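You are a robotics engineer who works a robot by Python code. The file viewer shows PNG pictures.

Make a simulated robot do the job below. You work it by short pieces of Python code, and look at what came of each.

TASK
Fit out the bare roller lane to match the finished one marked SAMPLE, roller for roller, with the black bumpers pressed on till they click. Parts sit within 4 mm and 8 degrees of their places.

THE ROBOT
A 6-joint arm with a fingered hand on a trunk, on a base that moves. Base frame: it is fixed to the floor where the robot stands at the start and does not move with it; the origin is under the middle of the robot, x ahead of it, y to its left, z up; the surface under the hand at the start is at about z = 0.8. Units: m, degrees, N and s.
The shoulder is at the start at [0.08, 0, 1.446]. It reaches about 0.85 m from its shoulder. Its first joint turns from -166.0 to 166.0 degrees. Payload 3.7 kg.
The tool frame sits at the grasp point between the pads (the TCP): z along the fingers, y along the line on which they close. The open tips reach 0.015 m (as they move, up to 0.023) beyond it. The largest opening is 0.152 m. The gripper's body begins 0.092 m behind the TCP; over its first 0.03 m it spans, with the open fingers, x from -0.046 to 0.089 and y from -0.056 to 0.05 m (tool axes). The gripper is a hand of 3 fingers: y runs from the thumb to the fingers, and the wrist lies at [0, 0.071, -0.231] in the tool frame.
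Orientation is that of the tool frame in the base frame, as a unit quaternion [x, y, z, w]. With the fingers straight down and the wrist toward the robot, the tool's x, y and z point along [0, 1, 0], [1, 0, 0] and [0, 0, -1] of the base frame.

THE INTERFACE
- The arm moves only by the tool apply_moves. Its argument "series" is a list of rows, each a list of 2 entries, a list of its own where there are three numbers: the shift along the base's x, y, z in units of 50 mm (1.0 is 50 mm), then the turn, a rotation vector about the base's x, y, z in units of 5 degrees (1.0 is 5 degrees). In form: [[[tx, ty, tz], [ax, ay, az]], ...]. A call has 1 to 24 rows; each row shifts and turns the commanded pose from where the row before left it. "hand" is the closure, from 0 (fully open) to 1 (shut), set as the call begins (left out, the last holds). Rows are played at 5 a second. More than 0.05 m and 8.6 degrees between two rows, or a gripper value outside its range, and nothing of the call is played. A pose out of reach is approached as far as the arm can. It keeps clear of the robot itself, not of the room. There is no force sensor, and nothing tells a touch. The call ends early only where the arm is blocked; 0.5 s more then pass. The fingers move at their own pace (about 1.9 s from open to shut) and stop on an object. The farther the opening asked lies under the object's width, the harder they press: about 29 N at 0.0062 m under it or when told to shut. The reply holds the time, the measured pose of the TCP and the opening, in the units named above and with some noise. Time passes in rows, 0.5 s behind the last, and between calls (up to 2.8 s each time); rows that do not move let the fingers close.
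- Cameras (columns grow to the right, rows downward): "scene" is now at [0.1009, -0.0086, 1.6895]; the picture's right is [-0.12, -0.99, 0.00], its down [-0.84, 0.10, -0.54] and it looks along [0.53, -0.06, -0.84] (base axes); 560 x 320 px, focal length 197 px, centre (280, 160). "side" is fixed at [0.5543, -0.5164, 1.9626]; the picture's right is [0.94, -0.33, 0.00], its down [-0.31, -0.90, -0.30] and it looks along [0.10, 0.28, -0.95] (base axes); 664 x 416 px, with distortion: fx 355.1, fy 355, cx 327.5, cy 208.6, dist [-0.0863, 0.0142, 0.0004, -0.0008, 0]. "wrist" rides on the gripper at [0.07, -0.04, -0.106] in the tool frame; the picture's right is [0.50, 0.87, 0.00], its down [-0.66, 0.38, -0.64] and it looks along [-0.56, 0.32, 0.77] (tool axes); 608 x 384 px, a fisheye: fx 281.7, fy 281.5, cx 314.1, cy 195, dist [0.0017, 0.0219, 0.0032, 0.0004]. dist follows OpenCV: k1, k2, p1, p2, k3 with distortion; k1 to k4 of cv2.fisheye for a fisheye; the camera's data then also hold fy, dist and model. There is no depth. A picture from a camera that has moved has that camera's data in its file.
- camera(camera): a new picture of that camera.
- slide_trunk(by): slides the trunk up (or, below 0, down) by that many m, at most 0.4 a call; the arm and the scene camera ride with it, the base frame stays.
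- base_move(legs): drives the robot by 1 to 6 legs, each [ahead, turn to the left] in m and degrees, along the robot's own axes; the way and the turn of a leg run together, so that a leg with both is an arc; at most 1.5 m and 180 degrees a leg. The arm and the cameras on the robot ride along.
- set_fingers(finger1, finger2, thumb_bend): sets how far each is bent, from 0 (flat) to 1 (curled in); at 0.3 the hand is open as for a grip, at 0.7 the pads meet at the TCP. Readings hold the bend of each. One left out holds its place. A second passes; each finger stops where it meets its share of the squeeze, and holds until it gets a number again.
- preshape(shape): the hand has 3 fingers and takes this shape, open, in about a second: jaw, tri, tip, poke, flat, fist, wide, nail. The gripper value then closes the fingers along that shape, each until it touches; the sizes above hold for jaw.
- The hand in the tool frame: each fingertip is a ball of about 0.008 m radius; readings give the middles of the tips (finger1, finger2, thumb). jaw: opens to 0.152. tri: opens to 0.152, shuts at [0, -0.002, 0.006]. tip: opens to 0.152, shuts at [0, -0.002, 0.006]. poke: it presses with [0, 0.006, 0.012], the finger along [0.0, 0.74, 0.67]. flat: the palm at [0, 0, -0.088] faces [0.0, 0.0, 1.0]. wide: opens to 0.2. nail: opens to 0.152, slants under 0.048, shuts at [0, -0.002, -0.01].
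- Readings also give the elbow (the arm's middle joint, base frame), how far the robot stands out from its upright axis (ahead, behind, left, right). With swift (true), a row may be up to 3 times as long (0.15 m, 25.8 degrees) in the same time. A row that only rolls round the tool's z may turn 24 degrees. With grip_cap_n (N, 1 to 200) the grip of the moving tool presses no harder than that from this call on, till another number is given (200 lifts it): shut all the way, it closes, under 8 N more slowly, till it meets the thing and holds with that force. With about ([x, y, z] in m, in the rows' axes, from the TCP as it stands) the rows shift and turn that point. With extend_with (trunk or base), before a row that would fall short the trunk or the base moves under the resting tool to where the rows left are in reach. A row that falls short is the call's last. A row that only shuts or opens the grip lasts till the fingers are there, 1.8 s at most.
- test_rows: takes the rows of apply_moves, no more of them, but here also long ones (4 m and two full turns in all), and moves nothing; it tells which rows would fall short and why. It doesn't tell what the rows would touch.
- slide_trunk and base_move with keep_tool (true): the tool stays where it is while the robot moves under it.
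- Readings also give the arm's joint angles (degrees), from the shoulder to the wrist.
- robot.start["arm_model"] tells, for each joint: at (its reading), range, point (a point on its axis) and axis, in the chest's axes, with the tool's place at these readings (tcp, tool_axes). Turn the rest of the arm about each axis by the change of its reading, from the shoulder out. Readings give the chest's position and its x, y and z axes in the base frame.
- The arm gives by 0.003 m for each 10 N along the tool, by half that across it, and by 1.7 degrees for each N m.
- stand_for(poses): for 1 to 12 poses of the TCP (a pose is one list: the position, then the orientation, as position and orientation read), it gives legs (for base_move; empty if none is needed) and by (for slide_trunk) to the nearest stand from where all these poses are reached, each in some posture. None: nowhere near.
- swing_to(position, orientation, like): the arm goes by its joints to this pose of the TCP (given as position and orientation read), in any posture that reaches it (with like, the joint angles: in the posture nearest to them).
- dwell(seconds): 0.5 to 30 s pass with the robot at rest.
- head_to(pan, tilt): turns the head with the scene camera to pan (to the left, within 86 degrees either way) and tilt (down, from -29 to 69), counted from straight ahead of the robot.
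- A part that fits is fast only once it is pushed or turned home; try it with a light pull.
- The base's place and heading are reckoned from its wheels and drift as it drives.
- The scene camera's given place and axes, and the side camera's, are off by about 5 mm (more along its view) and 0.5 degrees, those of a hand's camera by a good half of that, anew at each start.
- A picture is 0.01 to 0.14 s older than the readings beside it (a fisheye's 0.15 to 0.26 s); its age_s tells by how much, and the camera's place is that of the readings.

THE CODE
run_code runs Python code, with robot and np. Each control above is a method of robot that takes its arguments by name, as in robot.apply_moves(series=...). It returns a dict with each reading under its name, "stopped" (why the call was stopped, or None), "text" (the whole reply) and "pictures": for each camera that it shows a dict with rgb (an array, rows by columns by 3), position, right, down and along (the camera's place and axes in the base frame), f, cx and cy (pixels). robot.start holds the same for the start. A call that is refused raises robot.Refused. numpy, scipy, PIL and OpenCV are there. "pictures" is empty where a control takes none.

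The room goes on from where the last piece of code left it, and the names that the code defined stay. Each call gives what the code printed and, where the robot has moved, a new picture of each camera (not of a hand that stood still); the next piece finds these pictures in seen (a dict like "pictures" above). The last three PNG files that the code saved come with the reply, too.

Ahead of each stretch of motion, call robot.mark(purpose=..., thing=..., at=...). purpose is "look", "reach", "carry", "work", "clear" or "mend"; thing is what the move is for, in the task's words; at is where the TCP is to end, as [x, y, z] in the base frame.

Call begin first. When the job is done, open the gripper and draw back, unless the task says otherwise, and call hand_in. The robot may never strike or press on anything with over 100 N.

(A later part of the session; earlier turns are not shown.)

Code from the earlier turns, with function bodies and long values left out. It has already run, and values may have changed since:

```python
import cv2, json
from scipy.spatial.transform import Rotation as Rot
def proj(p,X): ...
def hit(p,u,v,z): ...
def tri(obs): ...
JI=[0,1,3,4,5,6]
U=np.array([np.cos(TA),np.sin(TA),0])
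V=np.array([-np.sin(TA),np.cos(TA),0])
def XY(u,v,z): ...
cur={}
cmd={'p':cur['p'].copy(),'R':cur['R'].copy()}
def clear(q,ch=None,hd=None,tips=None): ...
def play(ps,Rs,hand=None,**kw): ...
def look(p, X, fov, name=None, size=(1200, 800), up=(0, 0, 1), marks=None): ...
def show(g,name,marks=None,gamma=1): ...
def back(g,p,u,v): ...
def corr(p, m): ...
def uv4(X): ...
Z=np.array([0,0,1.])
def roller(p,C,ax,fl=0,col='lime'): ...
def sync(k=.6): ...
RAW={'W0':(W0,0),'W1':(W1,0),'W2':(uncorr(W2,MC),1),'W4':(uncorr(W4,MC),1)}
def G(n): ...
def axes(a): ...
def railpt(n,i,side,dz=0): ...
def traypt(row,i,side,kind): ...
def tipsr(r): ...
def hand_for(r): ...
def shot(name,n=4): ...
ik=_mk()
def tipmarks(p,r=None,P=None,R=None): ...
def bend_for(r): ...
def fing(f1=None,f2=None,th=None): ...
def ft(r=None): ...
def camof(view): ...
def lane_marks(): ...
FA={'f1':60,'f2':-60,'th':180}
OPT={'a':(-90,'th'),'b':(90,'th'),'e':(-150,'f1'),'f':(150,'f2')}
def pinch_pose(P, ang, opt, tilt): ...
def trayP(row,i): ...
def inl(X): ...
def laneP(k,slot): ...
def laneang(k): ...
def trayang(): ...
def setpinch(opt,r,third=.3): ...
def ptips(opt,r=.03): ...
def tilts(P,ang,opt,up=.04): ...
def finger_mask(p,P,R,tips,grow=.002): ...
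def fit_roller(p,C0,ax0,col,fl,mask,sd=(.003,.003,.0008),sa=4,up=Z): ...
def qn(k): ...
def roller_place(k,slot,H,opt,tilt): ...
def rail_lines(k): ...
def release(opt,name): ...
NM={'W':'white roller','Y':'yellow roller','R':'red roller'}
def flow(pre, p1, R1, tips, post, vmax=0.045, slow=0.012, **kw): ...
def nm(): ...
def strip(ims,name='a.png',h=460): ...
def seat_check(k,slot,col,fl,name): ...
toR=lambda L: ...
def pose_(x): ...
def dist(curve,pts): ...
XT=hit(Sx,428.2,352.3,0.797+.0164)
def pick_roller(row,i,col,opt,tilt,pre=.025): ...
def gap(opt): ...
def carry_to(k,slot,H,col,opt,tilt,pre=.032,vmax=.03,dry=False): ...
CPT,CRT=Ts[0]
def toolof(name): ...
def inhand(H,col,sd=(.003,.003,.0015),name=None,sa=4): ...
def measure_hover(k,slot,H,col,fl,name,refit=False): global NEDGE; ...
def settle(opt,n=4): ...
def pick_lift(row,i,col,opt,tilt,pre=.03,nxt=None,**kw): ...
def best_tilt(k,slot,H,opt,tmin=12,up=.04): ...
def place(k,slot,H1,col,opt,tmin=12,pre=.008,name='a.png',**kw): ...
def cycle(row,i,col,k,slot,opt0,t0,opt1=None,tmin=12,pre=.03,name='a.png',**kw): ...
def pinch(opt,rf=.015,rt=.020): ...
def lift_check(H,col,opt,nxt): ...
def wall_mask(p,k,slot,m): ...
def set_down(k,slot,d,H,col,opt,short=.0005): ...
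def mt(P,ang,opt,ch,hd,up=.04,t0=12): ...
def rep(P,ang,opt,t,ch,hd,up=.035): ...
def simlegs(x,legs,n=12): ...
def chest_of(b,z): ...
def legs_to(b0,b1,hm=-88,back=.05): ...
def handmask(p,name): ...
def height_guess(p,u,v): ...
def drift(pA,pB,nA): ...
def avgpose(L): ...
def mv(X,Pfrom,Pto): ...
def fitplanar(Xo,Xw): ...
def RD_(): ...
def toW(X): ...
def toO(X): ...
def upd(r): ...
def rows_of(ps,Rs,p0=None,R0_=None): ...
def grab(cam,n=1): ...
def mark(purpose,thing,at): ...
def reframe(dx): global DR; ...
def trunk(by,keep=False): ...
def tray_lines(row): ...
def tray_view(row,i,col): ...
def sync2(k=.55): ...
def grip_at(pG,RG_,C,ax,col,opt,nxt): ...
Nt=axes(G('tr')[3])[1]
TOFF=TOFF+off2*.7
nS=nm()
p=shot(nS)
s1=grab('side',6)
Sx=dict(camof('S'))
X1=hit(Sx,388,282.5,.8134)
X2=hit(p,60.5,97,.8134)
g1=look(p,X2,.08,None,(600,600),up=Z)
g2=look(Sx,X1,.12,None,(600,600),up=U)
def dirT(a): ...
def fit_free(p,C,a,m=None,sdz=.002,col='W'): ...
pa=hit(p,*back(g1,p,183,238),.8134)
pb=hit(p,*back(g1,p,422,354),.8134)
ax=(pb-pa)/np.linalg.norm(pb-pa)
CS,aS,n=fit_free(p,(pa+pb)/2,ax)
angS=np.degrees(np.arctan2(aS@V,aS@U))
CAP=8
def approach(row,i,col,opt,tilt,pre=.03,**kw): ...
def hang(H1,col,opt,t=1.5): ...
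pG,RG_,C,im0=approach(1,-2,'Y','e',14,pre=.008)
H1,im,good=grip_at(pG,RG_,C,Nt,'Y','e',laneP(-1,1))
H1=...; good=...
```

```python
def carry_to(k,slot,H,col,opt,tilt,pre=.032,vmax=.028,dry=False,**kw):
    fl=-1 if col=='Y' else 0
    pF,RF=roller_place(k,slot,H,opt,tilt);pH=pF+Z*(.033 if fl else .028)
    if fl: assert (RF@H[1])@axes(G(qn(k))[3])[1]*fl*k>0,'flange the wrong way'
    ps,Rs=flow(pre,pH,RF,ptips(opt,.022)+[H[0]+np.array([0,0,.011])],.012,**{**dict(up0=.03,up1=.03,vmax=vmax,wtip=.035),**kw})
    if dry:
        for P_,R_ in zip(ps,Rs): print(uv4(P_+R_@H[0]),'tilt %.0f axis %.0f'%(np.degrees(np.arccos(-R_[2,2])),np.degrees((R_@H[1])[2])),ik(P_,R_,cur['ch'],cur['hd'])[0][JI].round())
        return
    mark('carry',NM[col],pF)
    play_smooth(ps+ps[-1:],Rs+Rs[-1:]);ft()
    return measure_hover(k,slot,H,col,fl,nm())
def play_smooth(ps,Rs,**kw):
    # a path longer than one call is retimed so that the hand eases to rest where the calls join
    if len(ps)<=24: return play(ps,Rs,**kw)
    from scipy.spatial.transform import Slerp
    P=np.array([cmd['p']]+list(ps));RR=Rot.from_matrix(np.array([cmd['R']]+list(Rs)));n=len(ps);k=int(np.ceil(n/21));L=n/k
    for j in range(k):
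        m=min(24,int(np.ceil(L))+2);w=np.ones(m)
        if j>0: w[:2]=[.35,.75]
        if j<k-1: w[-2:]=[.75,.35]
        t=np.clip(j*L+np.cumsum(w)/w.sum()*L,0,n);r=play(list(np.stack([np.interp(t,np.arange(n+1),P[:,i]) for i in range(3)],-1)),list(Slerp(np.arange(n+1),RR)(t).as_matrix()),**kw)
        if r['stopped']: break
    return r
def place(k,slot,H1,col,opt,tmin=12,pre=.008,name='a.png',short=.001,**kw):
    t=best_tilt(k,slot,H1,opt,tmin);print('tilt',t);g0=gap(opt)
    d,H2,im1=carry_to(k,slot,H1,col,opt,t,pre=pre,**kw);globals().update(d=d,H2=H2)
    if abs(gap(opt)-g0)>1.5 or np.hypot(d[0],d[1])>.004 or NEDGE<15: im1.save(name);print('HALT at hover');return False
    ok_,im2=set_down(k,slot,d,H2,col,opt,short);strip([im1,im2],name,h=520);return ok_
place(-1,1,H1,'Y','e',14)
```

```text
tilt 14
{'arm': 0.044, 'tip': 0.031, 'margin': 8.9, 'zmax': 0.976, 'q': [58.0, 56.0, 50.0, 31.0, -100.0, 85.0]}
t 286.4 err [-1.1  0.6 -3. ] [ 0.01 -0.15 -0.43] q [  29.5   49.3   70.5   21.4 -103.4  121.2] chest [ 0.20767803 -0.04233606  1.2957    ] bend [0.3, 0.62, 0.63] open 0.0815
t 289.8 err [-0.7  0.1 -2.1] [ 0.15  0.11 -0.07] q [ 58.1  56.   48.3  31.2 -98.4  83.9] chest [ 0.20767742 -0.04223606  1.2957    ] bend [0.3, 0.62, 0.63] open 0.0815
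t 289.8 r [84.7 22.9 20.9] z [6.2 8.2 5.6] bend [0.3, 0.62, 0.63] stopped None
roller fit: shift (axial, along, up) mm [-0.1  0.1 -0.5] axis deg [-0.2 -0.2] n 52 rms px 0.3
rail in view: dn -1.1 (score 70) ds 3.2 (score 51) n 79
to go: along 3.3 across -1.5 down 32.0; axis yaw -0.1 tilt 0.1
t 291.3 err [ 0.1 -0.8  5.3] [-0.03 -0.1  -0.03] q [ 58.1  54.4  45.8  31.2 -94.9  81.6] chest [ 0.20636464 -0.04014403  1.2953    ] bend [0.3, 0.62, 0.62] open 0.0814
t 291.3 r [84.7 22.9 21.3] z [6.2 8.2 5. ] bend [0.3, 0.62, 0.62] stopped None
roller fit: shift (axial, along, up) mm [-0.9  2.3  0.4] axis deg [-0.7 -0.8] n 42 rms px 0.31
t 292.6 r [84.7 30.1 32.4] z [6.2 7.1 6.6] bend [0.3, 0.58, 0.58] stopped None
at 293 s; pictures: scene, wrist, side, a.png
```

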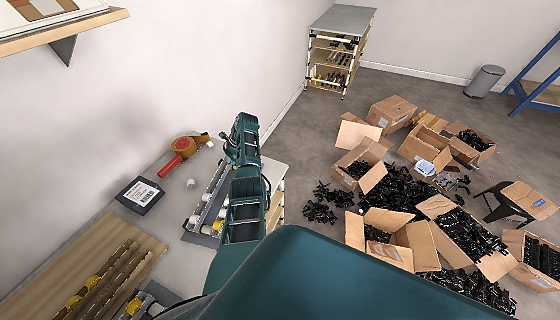

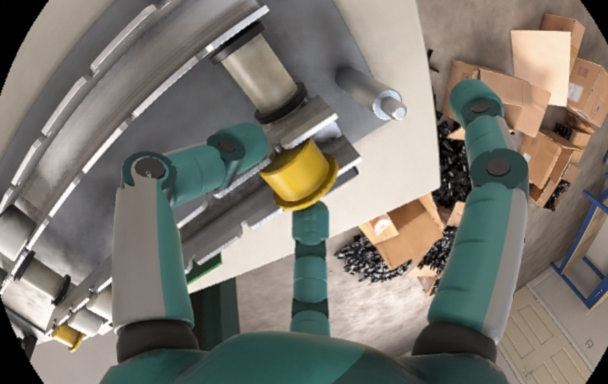

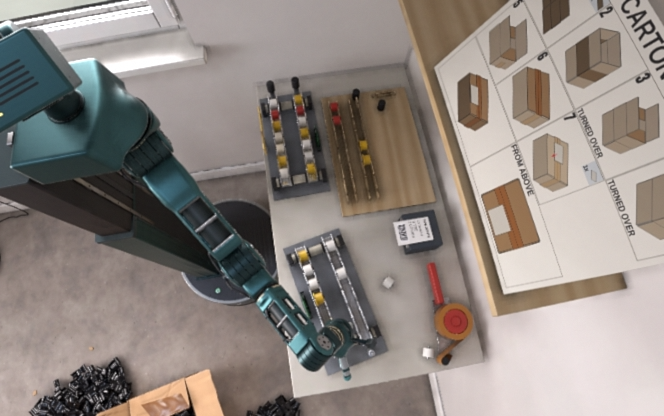

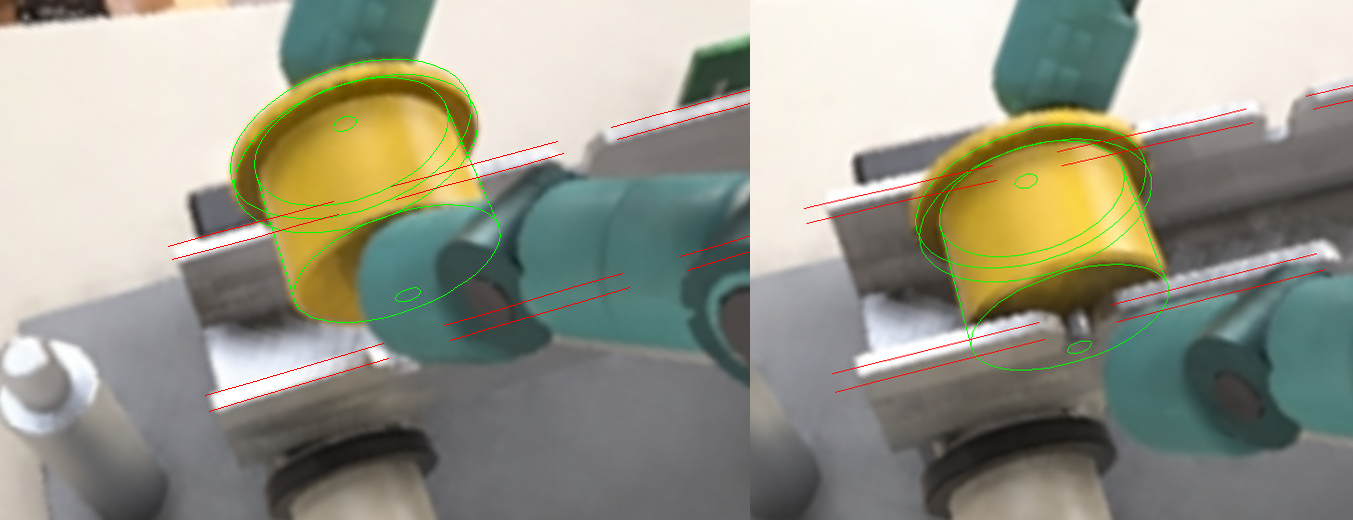

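```python
print(((cur['p']-cmd['p'])*1e3).round(1),cur['ch'],cur['r']['chest axes'],cur['r']['elbow'],uv4(toW(cur['r']['elbow'])))
for n_ in list(RAW)[-3:]: P=toolof(n_);print(n_,((P[0]-cmd['p'])*1e3).round(1),Rot.from_matrix(P[1]@cmd['R'].T).as_rotvec(degrees=True).round(2))
print([inl(cur['p']+cur['R']@np.array(t)) for t in cur['r']['fingertips']],clear(cur['q']))
nS=nm();p=shot(nS);T_=railpt('qN',-3,0,-.0063);Nn=axes(G('qN')[3])[1]
strip([show(look(p,T_,.2,None,(900,700),up=Z),None,roller(p,T_,Nn,-1)+rail_lines(-1)+rail_lines(1)+lane_marks(),.9),show(look(p,T_,.08,None,(700,700),up=Z),None,None,.9)],'a.png',h=700)
```

```text
[ 0.4  0.4 -0.7] [ 0.20627867 -0.0424446   1.2949    ] [[0.9855, -0.1698, 0.0], [0.1698, 0.9855, 0.0001], [0.0, -0.0001, 1.0]] [0.4017, -0.3295, 1.1225] [ 0.4487 -0.2559  1.1225]
W98 [ 1.9 -3.5 29.9] [ 0.16 -0.03 -0.14]
W99 [ 1.5 -0.1  3.9] [-0.07 -0.44 -0.12]
W100 [ 0.9 -0.2  0.1] [-0.05 -0.44 -0.15]
[array([-0.2238, -0.0442,  0.9121]), array([-0.1281, -0.0718,  0.8891]), array([-0.1266, -0.0169,  0.8858])] {'upper': (0.19448350101599404, 'lane7'), 'fore': (0.18500094355521496, 'lane2'), 'wrist': (0.07350992204750312, 'lane1'), 'cam': (0.08551705218596364, 'lane0')}
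at 293 s; pictures: a.png
```

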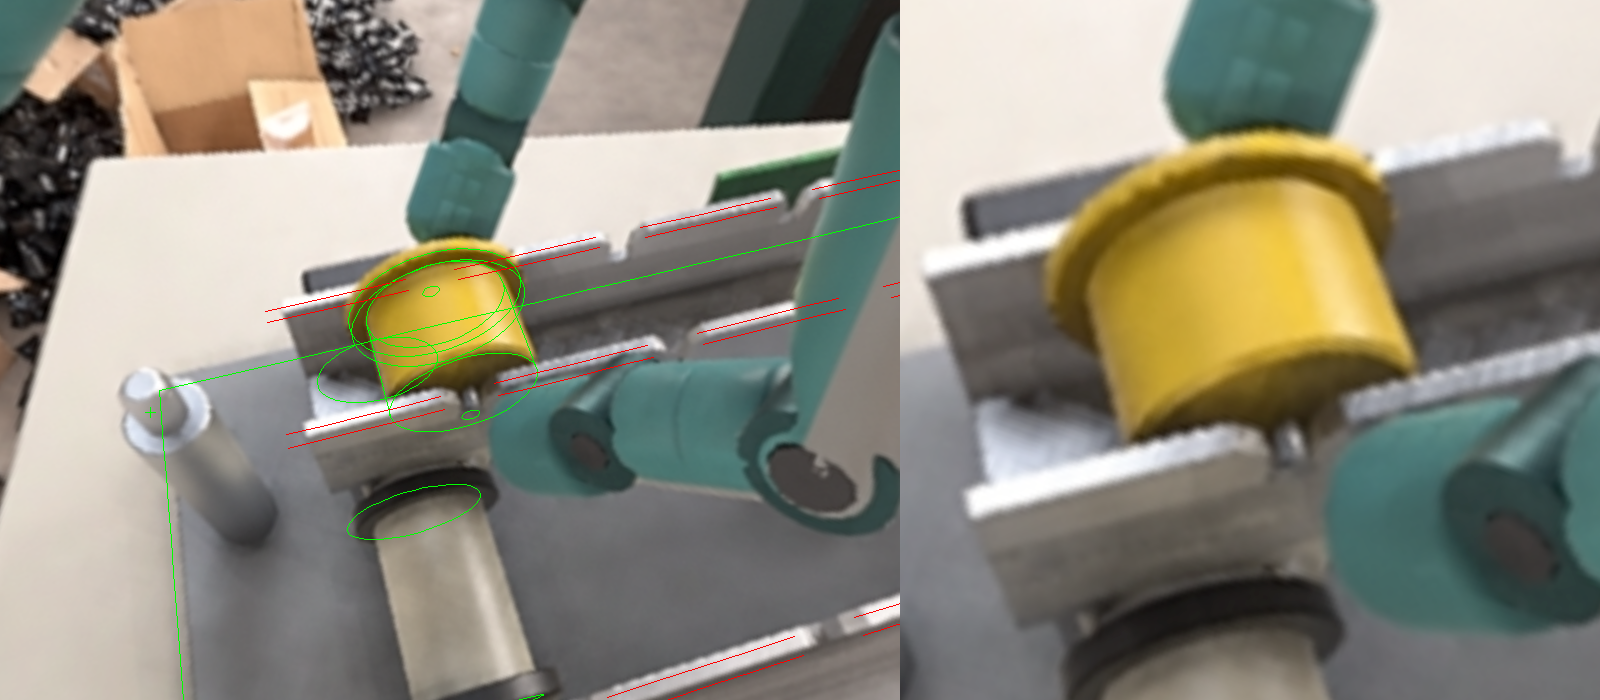

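```python
dx=-.0015*U+.0023*V;reframe([dx[0],dx[1],0]);TOFF=np.array([0,0,-.0012])
def pinch(opt,rf=.015,rt=.020):
    t=OPT[opt][1];v={f:(None if f==t else bend_for(rt if f=='th' else (rf if t!='th' else .017))) for f in FA};r=fing(v['f1'],v['f2'],v['th'])
    print('tip gap %.1f'%gap(opt))
def approach(row,i,col,opt,tilt,pre=.03,regroup=False,**kw):
    pG,RG_=pinch_pose(trayP(row,i),trayang(),opt,tilt);pG=pG+TOFF
    mark('reach',NM[col],pG)
    tips=ptips(opt) if not regroup else [np.array(t) for t in tipsr(.03)]
    ps,Rs=flow(pre,pG+Z*(.026 if col=='Y' else .022),RG_,tips,.008,**{**dict(up0=.03,up1=.03),**kw})
    play_smooth(ps+ps[-1:],Rs+Rs[-1:],grip_cap_n=CAP,**(dict(hand=float(hand_for(.030))) if regroup else {}))
    if regroup: v={f:(.3 if f==OPT[opt][1] else None) for f in FA};fing(v['f1'],v['f2'],v['th'])
    off,im=tray_view(row,i,col);e=sync2(.4);off=(off+e-TOFF)*[1,1,0];print('correction',(off*1e3).round(1),'z sync',round(e[2]*1e3,1))
    return pG+off,RG_,traypt(row,i,0,'pin')+TOFF*[1,1,0]+off,im
print(tipsr(.03),hand_for(.03),tilts(trayP(0,3),trayang(),'a'),tilts(laneP(-1,2),laneang(-1),'b'))
sync(.3);pG,RG_,C,im0=approach(0,3,'R','a',14,pre=.035,regroup=True);im0.save('a.png')
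```

```text
[[ 0.02598  0.015    0.006  ]
 [-0.02598  0.015    0.006  ]
 [ 0.      -0.03     0.006  ]] 0.7105263157894738 [6, 8, 10, 12, 14, 16, 18, 20, 22, 24, 26, 28, 30, 32, 34, 36] [6, 8, 10, 12, 14, 16, 18, 20, 22, 24, 26, 28, 30, 32, 34, 36]
{'arm': 0.048, 'tip': 0.03, 'margin': 11.0, 'zmax': 0.969, 'q': [-23.0, 45.0, 55.0, 49.0, -77.0, 113.0]}
t 296.4 err [ 0.5 -0.1 -0.3] [ 0.08  0.18 -0.4 ] q [ 15.5  53.1  59.5  43.6 -98.7 106.9] chest [ 0.20726805 -0.04506603  1.295     ] bend [0.59, 0.59, 0.58] open 0.0436
t 299.7 err [ 0.8  0.1 -0.5] [-0.02  0.18 -0.32] q [-23.4  45.2  53.5  49.4 -76.1 112. ] chest [ 0.20746622 -0.04476482  1.295     ] bend [0.59, 0.58, 0.58] open 0.0436
t 301.0 r [30.7 30.  57.9] z [6.1 6.6 7.5] bend [0.59, 0.58, 0.47] stopped None
roller fit: shift (axial, along, up) mm [-0.9 -0.4 -0. ] axis deg [0. 0.] n 53 rms px 0.31
roller fit: shift (axial, along, up) mm [-0.  0. -0.] axis deg [0. 0.] n 53 rms px 0.32
roller seen at: along -0.6 across -2.3; picture pose-cmd [ 1.5  0.7 -0.2] n 53
correction [-1.9 -0.1  0. ] z sync -0.1
at 301 s; pictures: scene, wrist, side, a.png
```

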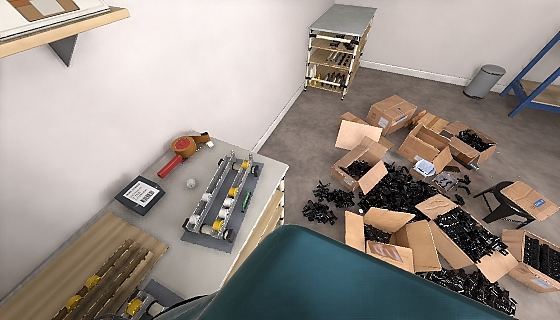

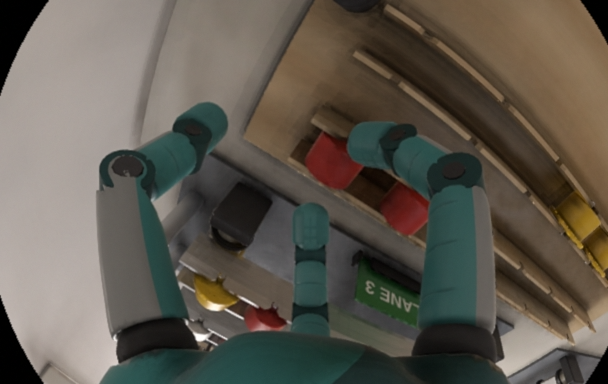

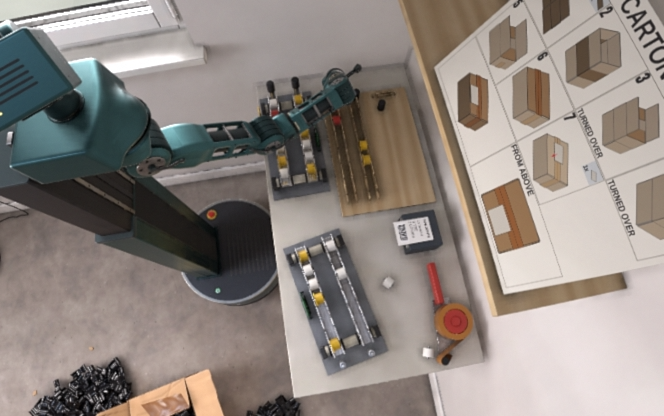

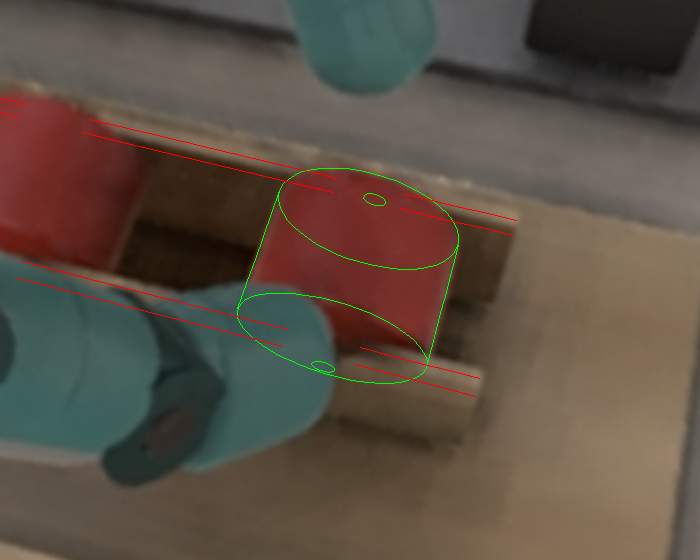

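```python
def grip_at(pG,RG_,C,ax,col,opt,nxt):
    p0=cmd['p'].copy();h=(p0-pG)*[0,0,1]
    play([pG+h*s for s in(.9,.6,.3,.1,0)],[RG_]*5,grip_cap_n=CAP)
    pinch(opt);g=settle(opt);H=(RG_.T@(C-pG),RG_.T@ax)
    if not 36.5<g<41.0:
        p=shot(nm());print('GAP ODD');return H,show(look(p,C,.10,None,(700,620),up=Z),None,roller(p,C,ax,-(col=='Y'))+tipmarks(p),.8),False
    return lift_check(H,col,opt,toO(nxt))
H1,im,good=grip_at(pG,RG_,C,Nt,'R','a',laneP(-1,2));im.save('a.png');print(H1,good)
if good: H1,good=hang(H1,'R','a');print(good)
```

```text
t 302.5 err [-0.7  1.4 -1.2] [-0.15  0.11  0.37] q [-23.3  44.9  49.3  50.4 -73.6 108. ] chest [ 0.20736622 -0.04476543  1.295     ] bend [0.59, 0.58, 0.46] open 0.0746
t 303.8 r [22.1 24.  79.9] z [6.6 8.1 6.9] bend [0.62, 0.61, 0.34] stopped None
tip gap 39.4
t 304.8 r [20.6 24.  82.3] z [7.  8.1 6.9] bend [0.63, 0.61, 0.33] stopped None
gap 38.2
t 307.1 err [-0.5  1.  -1.1] [-0.15  0.12  0.26] q [-23.3  44.5  55.6  49.3 -77.5 112.7] chest [ 0.20736622 -0.04476543  1.295     ] bend [0.64, 0.61, 0.33] open 0.0786
t 307.1 r [20.1 24.  82.3] z [7.6 8.1 6.9] bend [0.64, 0.61, 0.33] stopped None
roller fit: shift (axial, along, up) mm [-1.9 -0.8 -2.3] axis deg [-1.2  1.9] n 50 rms px 0.18
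roller fit: shift (axial, along, up) mm [-0.2  0.  -0.3] axis deg [-0.2  0.9] n 49 rms px 0.17
n 49 gap 37.9 contact 13.9 mm from the axle, axis off by 3.2 deg
(array([-0.00210736,  0.01448124,  0.02145004]), array([ 0.99848324, -0.03573194, -0.04188614])) True
roller fit: shift (axial, along, up) mm [ 0.  0. -0.] axis deg [-0.2  0.4] n 50 rms px 0.17
roller fit: shift (axial, along, up) mm [-0.1  0.  -0.1] axis deg [-0.1  0.4] n 49 rms px 0.18
hang: tips 0.0 mm, roller 0.08 mm 0.8 deg [-0.0021  0.0145  0.0215]
True
at 309 s; pictures: scene, wrist, side, a.png
```

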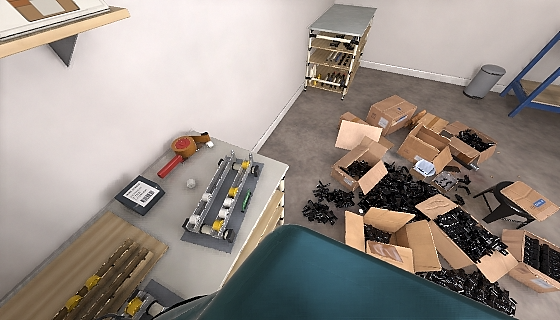

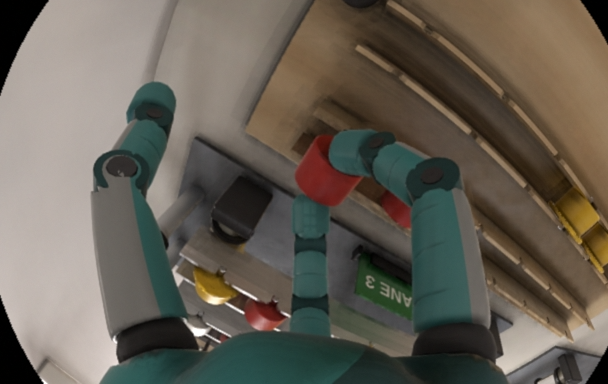

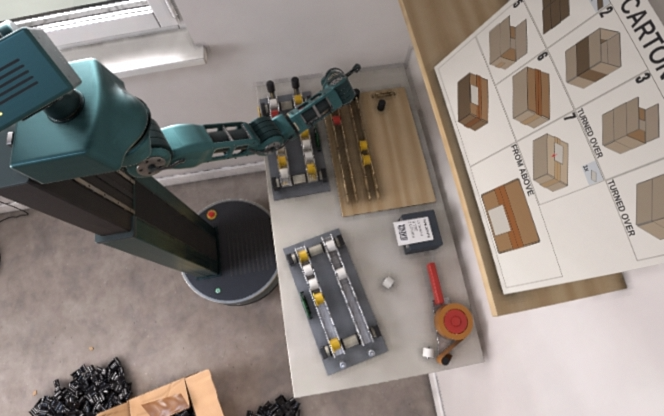

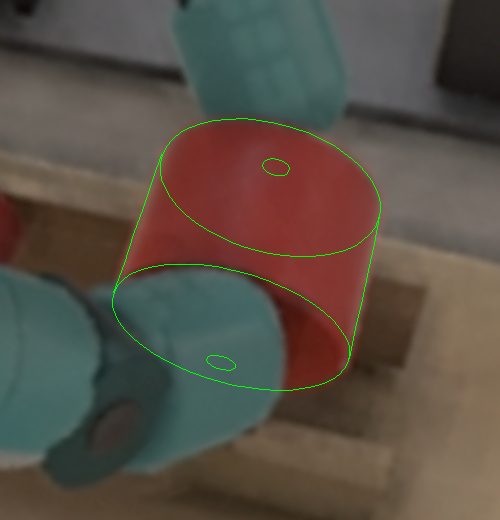

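```python
for n_ in list(RAW)[-3:-2]:
    p=corr(RAW[n_][0],G('m'));P=toolof(n_);C0_=traypt(0,3,0,'pin');m=finger_mask(p,*P,[[.0266,.0153,.006],[-.026,.015,.006],[0,-.058,.007]]);A_,N_=axes(G('tr')[3])
    sg=np.sign((p['position']-C0_)@N_);X_=np.array([C0_+A_*s+N_*sg*n+Z*(z+.0063) for s in np.linspace(-.03,.03,7) for n,z in((.0120,.001),(.0167,.001),(.0167,-.03),(.0137,-.03))])
    cv2.fillConvexPoly(m,cv2.convexHull(np.round(proj(p,X_)).astype(np.int32)),1);C=C0_
    for it in range(3): C,a_,e=fit_roller(p,C,N_,'R',0,m,sd=(.003,.003,.003),sa=.3)
    print(n_,(C-C0_)*1e3,'in tool',P[1].T@(C-P[0]),P[1].T@(C0_-P[0]))
t=best_tilt(-1,2,H1,'b',14);print(t);carry_to(-1,2,H1,'R','b',t,pre=.008,dry=True)
```

```text
roller fit: shift (axial, along, up) mm [-1.8 -0.3 -1.5] axis deg [-0.  0.] n 53 rms px 0.23
roller fit: shift (axial, along, up) mm [-0.2  0.1 -0.4] axis deg [-0.  0.] n 52 rms px 0.22
roller fit: shift (axial, along, up) mm [-0.1  0.  -0.1] axis deg [-0.  0.] n 52 rms px 0.22
W102 [-2.04130002  0.56167024 -1.95473754] in tool [-0.0032922   0.02117787  0.04155191] [-0.00118353  0.02086882  0.03961249]
14
{'arm': 0.048, 'tip': 0.02, 'margin': 9.7, 'zmax': 1.043, 'q': [47.0, 32.0, 94.0, -25.0, -77.0, -150.0]}
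[0.7755 0.3188 0.8662] tilt 14 axis 4 [-23.  45.  57.  49. -78. 114.]
[0.7866 0.3105 0.8798] tilt 13 axis 7 [-22.  45.  59.  48. -81. 113.]
[0.8069 0.2931 0.8934] tilt 14 axis 12 [-21.  46.  62.  46. -83. 108.]
[0.8271 0.2737 0.9046] tilt 16 axis 16 [-20.  46.  64.  44. -86. 103.]
[0.8467 0.2531 0.9148] tilt 19 axis 21 [-18.  46.  66.  43. -88.  98.]
[0.8654 0.2318 0.9246] tilt 22 axis 25 [-17.  46.  68.  41. -90.  92.]
[0.8832 0.2099 0.9343] tilt 26 axis 28 [-15.  46.  69.  39. -92.  86.]
[0.8998 0.1873 0.9442] tilt 31 axis 30 [-13.  46.  71.  37. -94.  79.]
[0.9151 0.1644 0.9543] tilt 35 axis 32 [-12.  46.  72.  35. -96.  72.]
[0.9291 0.1409 0.9646] tilt 39 axis 33 [-10.  46.  74.  33. -98.  65.]
[0.9416 0.1172 0.9751] tilt 43 axis 33 [ -8.  45.  75.  31. -99.  58.]
[0.9524 0.093  0.9858] tilt 47 axis 32 [  -5.   45.   77.   28. -100.   50.]
[0.9612 0.0687 0.9965] tilt 51 axis 31 [  -3.   44.   78.   26. -102.   42.]
[0.968  0.0441 1.007 ] tilt 55 axis 28 [  -1.   44.   80.   23. -103.   33.]
[0.9724 0.0197 1.0169] tilt 58 axis 24 [   2.   44.   81.   21. -104.   24.]
[ 0.9742 -0.0041  1.0258] tilt 61 axis 19 [   4.   43.   83.   18. -104.   14.]
[ 0.9735 -0.0272  1.0335] tilt 63 axis 14 [   7.   43.   84.   16. -105.    5.]
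[ 0.9703 -0.0496  1.0395] tilt 64 axis 8 [  10.   42.   85.   13. -105.   -5.]
[ 0.9647 -0.0715  1.0438] tilt 65 axis 1 [  12.   42.   87.   11. -105.  -14.]
[ 0.9569 -0.0932  1.0463] tilt 65 axis -5 [  15.   42.   88.    8. -105.  -24.]
[ 0.9472 -0.1148  1.047 ] tilt 65 axis -11 [  17.   41.   89.    6. -105.  -34.]
[ 0.9355 -0.1366  1.0458] tilt 63 axis -17 [  20.   41.   90.    3. -104.  -43.]
[ 0.9219 -0.1587  1.0428] tilt 61 axis -22 [  22.   41.   91.    1. -103.  -52.]
[ 0.9071 -0.1807  1.0383] tilt 59 axis -26 [  25.   40.   92.   -2. -102.  -62.]
[ 0.8914 -0.2023  1.0326] tilt 56 axis -29 [  27.   40.   93.   -4. -101.  -70.]
[ 0.8747 -0.2237  1.0261] tilt 52 axis -31 [  29.   40.   94.   -6. -100.  -78.]
[ 0.8574 -0.245   1.019 ] tilt 49 axis -32 [ 31.  39.  95.  -8. -99. -86.]
[ 0.8394 -0.2659  1.0115] tilt 45 axis -33 [ 33.  39.  95. -10. -97. -93.]
[ 0.8207 -0.2867  1.0039] tilt 41 axis -32 [  35.   39.   96.  -12.  -96. -100.]
[ 0.8013 -0.3071  0.9961] tilt 38 axis -31 [  37.   38.   96.  -13.  -94. -107.]
[ 0.7813 -0.3272  0.9883] tilt 34 axis -28 [  38.   38.   96.  -15.  -93. -113.]
[ 0.7605 -0.3469  0.9804] tilt 30 axis -26 [  40.   38.   96.  -17.  -91. -119.]
[ 0.7391 -0.3661  0.9724] tilt 26 axis -22 [  41.   37.   96.  -18.  -89. -125.]
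[ 0.717  -0.3846  0.9642] tilt 22 axis -18 [  43.   36.   96.  -20.  -87. -131.]
[ 0.6942 -0.4024  0.9554] tilt 19 axis -14 [  44.   36.   96.  -21.  -85. -137.]
[ 0.671  -0.4191  0.9457] tilt 16 axis -9 [  45.   35.   96.  -23.  -83. -142.]
[ 0.6478 -0.4339  0.9337] tilt 15 axis -4 [  47.   33.   95.  -24.  -80. -147.]
[ 0.6328 -0.4422  0.9216] tilt 14 axis -1 [  47.   32.   94.  -25.  -78. -150.]
[ 0.6299 -0.4436  0.9109] tilt 14 axis 0 [  47.   31.   93.  -25.  -76. -150.]
[ 0.6299 -0.4436  0.9043] tilt 14 axis 0 [  47.   31.   92.  -26.  -75. -149.]
at 309 s; pictures: none, as the robot has not moved
```

```python
def unbias(H,col): return (CPT+(H[0]-CPT)*(.987 if col=='R' else 1),H[1])
H1u=unbias(H1,'R');print(H1u)
t=best_tilt(-1,2,H1u,'b',14);d,H2,im1=carry_to(-1,2,H1u,'R','b',t,pre=.008,vmax=.03);print(NEDGE,gap('b'))
H3,n,im=inhand(H1,'R',name=list(RAW)[-1]);print(H3,n);strip([im1,im],'a.png',h=520)
```

```text
(array([-0.00120653,  0.01381147,  0.01985556]), array([ 0.99761931, -0.0432483 , -0.053715  ]))
{'arm': 0.048, 'tip': 0.021, 'margin': 18.6, 'zmax': 1.045, 'q': [47.0, 32.0, 93.0, -25.0, -77.0, -150.0]}
t 313.5 err [-0.5 -0.7 -1.4] [-0.16 -0.11  0.23] q [ 15.5  40.7  85.7   8.1 -96.3 -26.6] chest [ 0.20736805 -0.04506542  1.295     ] bend [0.64, 0.61, 0.33] open 0.0784
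t 318.3 err [-1.1 -0.2 -1.6] [-0.06  0.05  0.06] q [  47.3   30.9   91.9  -25.6  -74.7 -149. ] chest [ 0.20736805 -0.04506542  1.295     ] bend [0.64, 0.61, 0.33] open 0.0784
t 318.3 r [20.1 24.  82.3] z [7.6 8.1 6.9] bend [0.64, 0.61, 0.33] stopped None
roller fit: shift (axial, along, up) mm [-0.4 -0.9 -1. ] axis deg [0.1 0. ] n 51 rms px 0.21
rail in view: dn 2.0 (score 31) ds -2.8 (score 18) n 136
to go: along -0.1 across 1.6 down 27.4; axis yaw -0.2 tilt -0.2
51 37.929144467019036
roller fit: shift (axial, along, up) mm [ 0.1 -1.1 -0.2] axis deg [-0.4 -0. ] n 50 rms px 0.1
roller fit: shift (axial, along, up) mm [-0.   0.  -0.1] axis deg [-0.   0.1] n 50 rms px 0.08
(array([-0.00215757,  0.01349237,  0.02202579]), array([ 0.9973122 , -0.05081021, -0.05278915])) 50
at 318 s; pictures: scene, wrist, side, a.png
```

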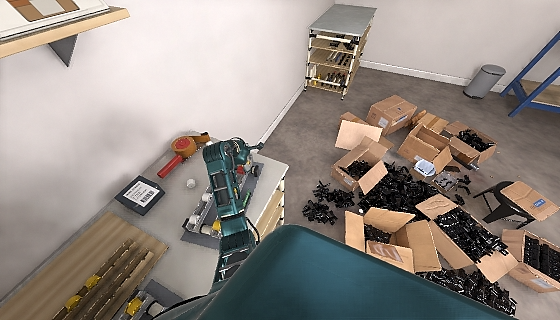

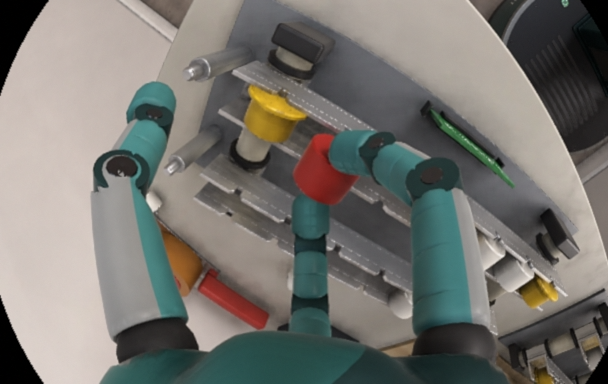

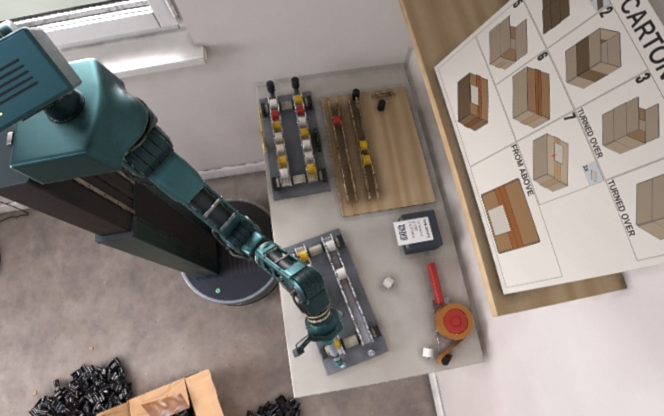

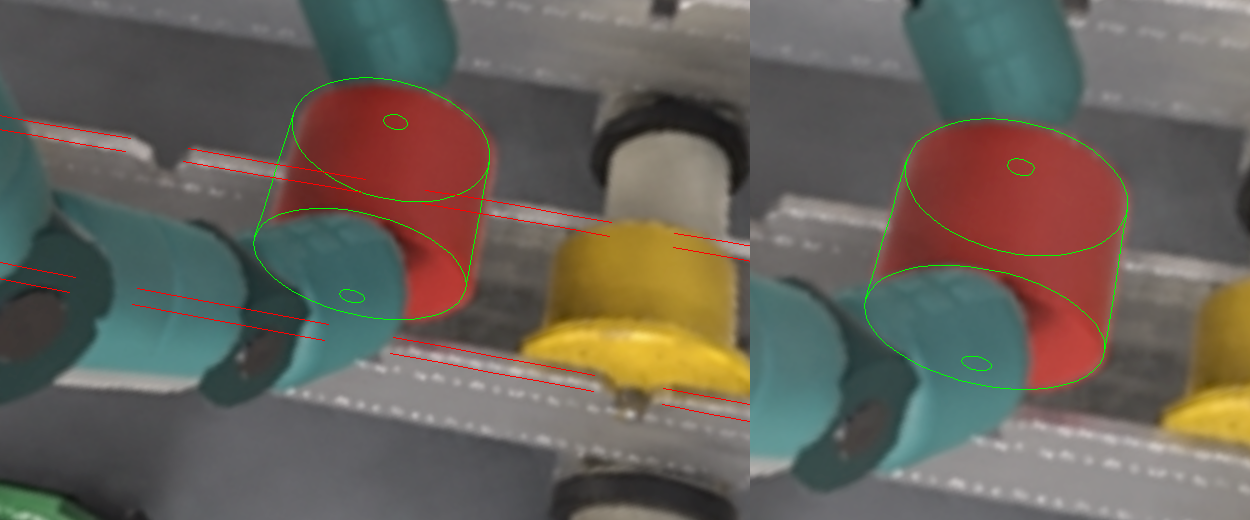

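```python
H3u=unbias(H3,'R');d,H2,im1=measure_hover(-1,2,H3u,'R',0,nm());n_=list(RAW)[-1];p=corr(RAW[n_][0],G('m'));P=toolof(n_)
A_,N_=axes(G('qN')[3]);T1=railpt('qN',-3,0,-.0063);m=wall_mask(p,-1,1,finger_mask(p,*P,cur['r']['fingertips']))
C,a_,e=fit_roller(p,T1,N_,'Y',-1,m,sd=(.003,.004,.0002),sa=.3);C,a_,e=fit_roller(p,C,N_,'Y',-1,m,sd=(.003,.004,.0002),sa=.3);print('yellow: along %.1f across %.1f'%((C-T1)@A_*1e3,(C-T1)@N_*1e3),(P[0]-cmd['p'])*1e3)
T_=railpt('qN',-2,0,0);g=look(p,T_,.16,None,(1400,700),up=Z);show(g,'a.png',[(l+N_*.002-A_*.0028,c) for l,c in rail_lines(-1)],.8);show(g,'b.png',None,.8)
```

```text
roller fit: shift (axial, along, up) mm [-0.4  0.2 -0.7] axis deg [0.4 0.1] n 49 rms px 0.22
rail in view: dn 2.0 (score 31) ds -2.8 (score 19) n 134
to go: along 1.0 across 1.6 down 27.2; axis yaw 0.2 tilt -0.2
roller fit: shift (axial, along, up) mm [ 1.5  4.5 -0.1] axis deg [-0. -0.] n 61 rms px 0.53
roller fit: shift (axial, along, up) mm [ 0.   0.  -0.1] axis deg [-0. -0.] n 61 rms px 0.52
yellow: along -4.5 across 1.6 [ 0.52717324 -2.67425343 -0.13645262]
at 318 s; pictures: a.png, b.png
```

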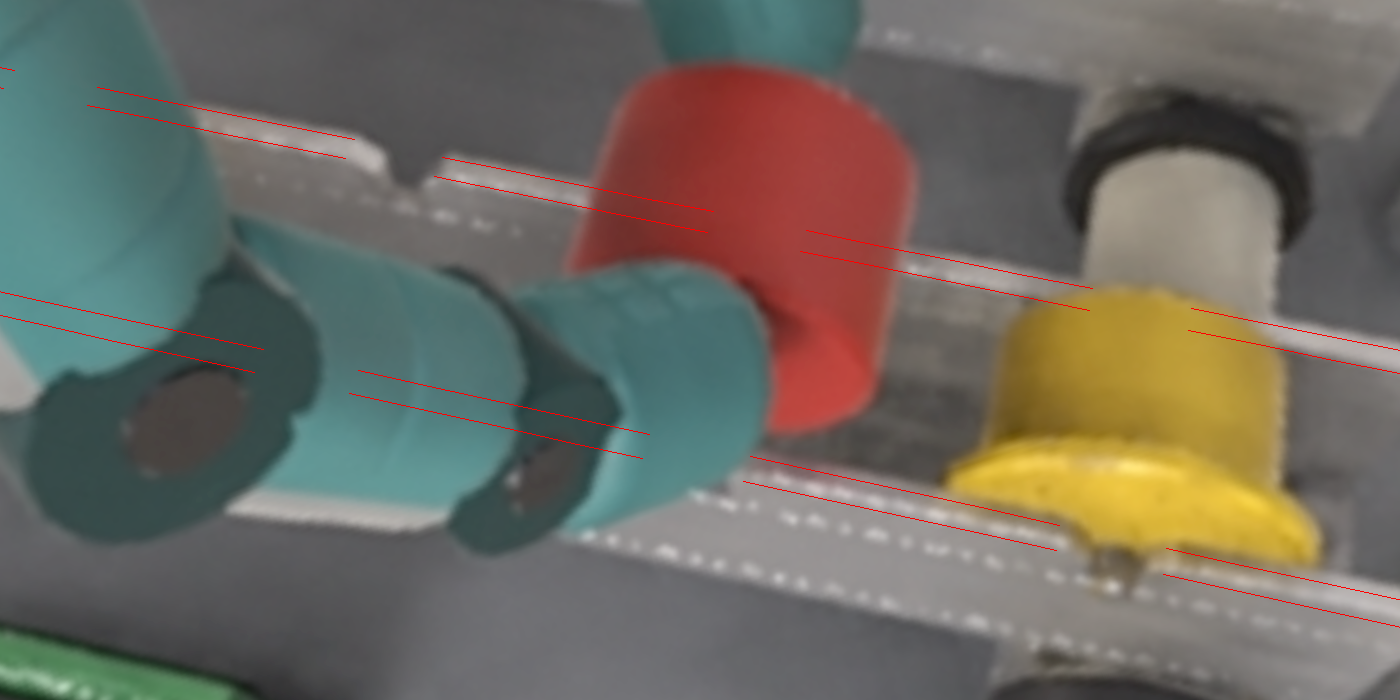

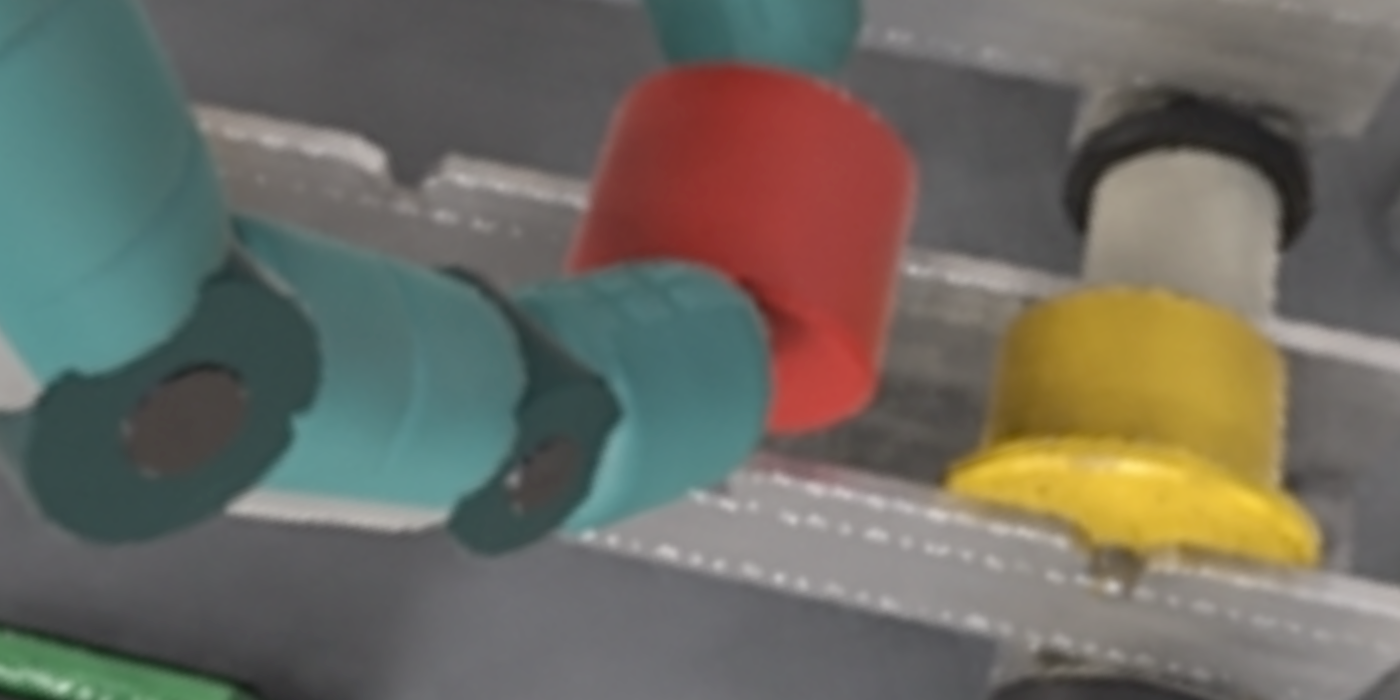

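```python
def set_down(k,slot,d,H,col,opt,short=.002):
    fl=-1 if col=='Y' else 0
    assert np.hypot(d[0],d[1])<.0045
    a=cur['R']@H[1];Nn=axes(G(qn(k))[3])[1];Nn=Nn*np.sign(a@Nn);Rc=Rot.from_rotvec(np.cross(a,Nn)*.75).as_matrix()
    R1=Rc@cmd['R'];p0=cmd['p']+cmd['R']@H[0]-R1@H[0]+d*[1,1,0]
    play([p0+Z*(d[2]+short)*s for s in(.06,.28,.54,.75,.9,1,1)],[R1]*7);ft()
    name=nm();p=shot(name);P=toolof(name);m=wall_mask(p,k,slot,finger_mask(p,*P,cur['r']['fingertips']))
    C0=P[0]+P[1]@H[0];C,a,e=fit_roller(p,C0,P[1]@H[1],col,fl,m,sd=(.002,.003,.001),sa=3)
    up=(cur['p'][2]+P[0][2])/2-cmd['p'][2];print('stands %.1f above aim'%(up*1e3))
    if np.linalg.norm(C-C0)>.0035 or len(e)<12 or up>.005:
        print('NOT RELEASED');return False,show(look(p,C0,.10,None,(750,560),up=Z),None,roller(p,C0,P[1]@H[1],fl),.9)
    release(opt,NM[col]);return True,seat_check(k,slot,col,fl,nm())
def release(opt,name):
    mark('clear',name,cmd['p']+Z*.05)
    t=OPT[opt][1];b=bend_for(.030);v={f:(None if f==t else b) for f in FA};fing(v['f1'],v['f2'],v['th'])
ok_,im2=set_down(-1,2,d-A_*.0006,H2,'R','b');im2.save('a.png')
```

```text
t 319.9 err [-0.7 -0.4 -0.7] [ 0.06 -0.13  0.23] q [  47.1   29.2   89.3  -26.4  -70.8 -146.7] chest [ 0.20716928 -0.04526664  1.295     ] bend [0.64, 0.61, 0.33] open 0.0784
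t 319.9 r [20.1 23.3 82.3] z [7.6 8.1 6.9] bend [0.64, 0.61, 0.33] stopped None
roller fit: shift (axial, along, up) mm [-0.6  0.3 -1.2] axis deg [1.  1.4] n 38 rms px 0.39
stands -0.2 above aim
t 320.8 r [21.4 30.5 87.3] z [5.1 7.7 5.8] bend [0.63, 0.58, 0.32] stopped None
at 321 s; pictures: scene, wrist, side, a.png
```

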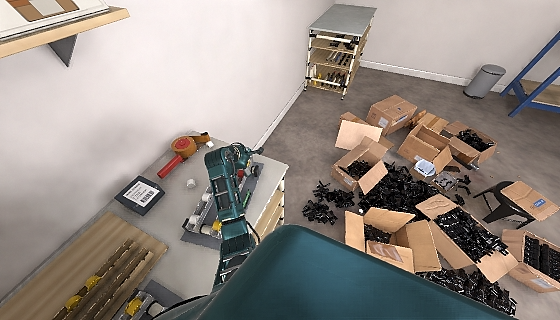

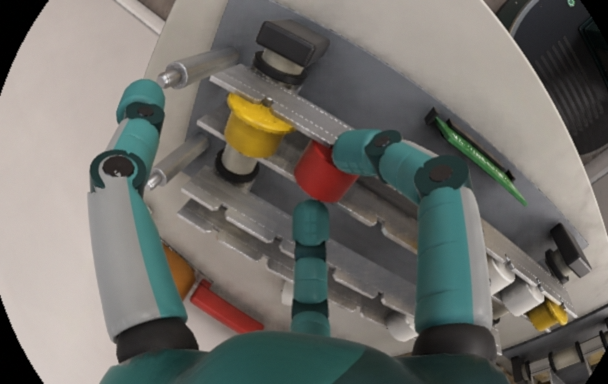

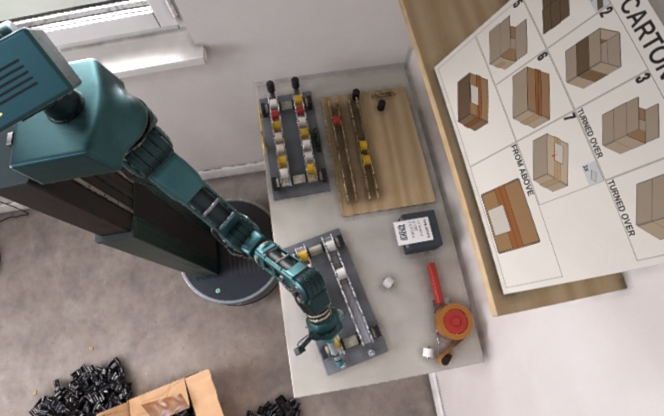

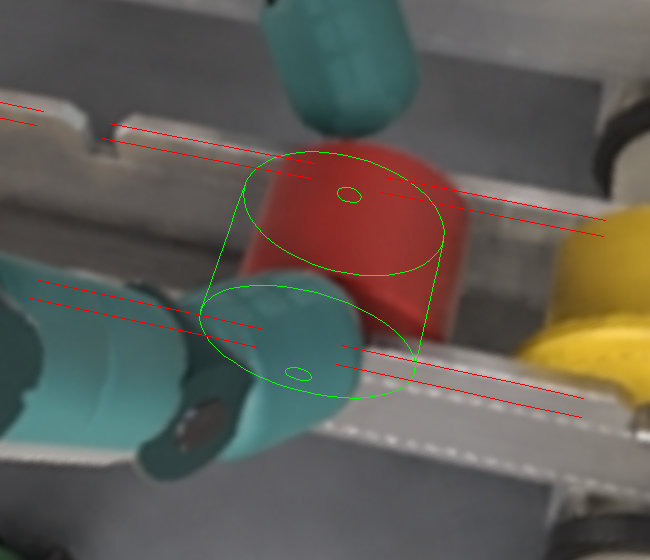

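```python
upd(robot.dwell(seconds=.5));ft()
def rads(): return np.hypot(*np.array(cur['r']['fingertips'])[:,:2].T)
if rads()[0]<.027: fing(bend_for(.030),None,None)
p=shot(nm());T_=railpt('qN',-2,0,-.0063);o=N_*.002-A_*.0032
strip([show(look(p,T_,.12,None,(750,600),up=Z),None,roller(p,T_+o,N_,0)+[(l+o,c) for l,c in rail_lines(-1)],.8),show(look(p,T_,.12,None,(750,600),up=Z),None,None,.8)],'a.png',h=600)
```

```text
t 322.4 r [31.2 31.7 88.4] z [5.6 5.9 4.7] bend [0.58, 0.58, 0.32] stopped None
at 322 s; pictures: scene, wrist, side, a.png
```

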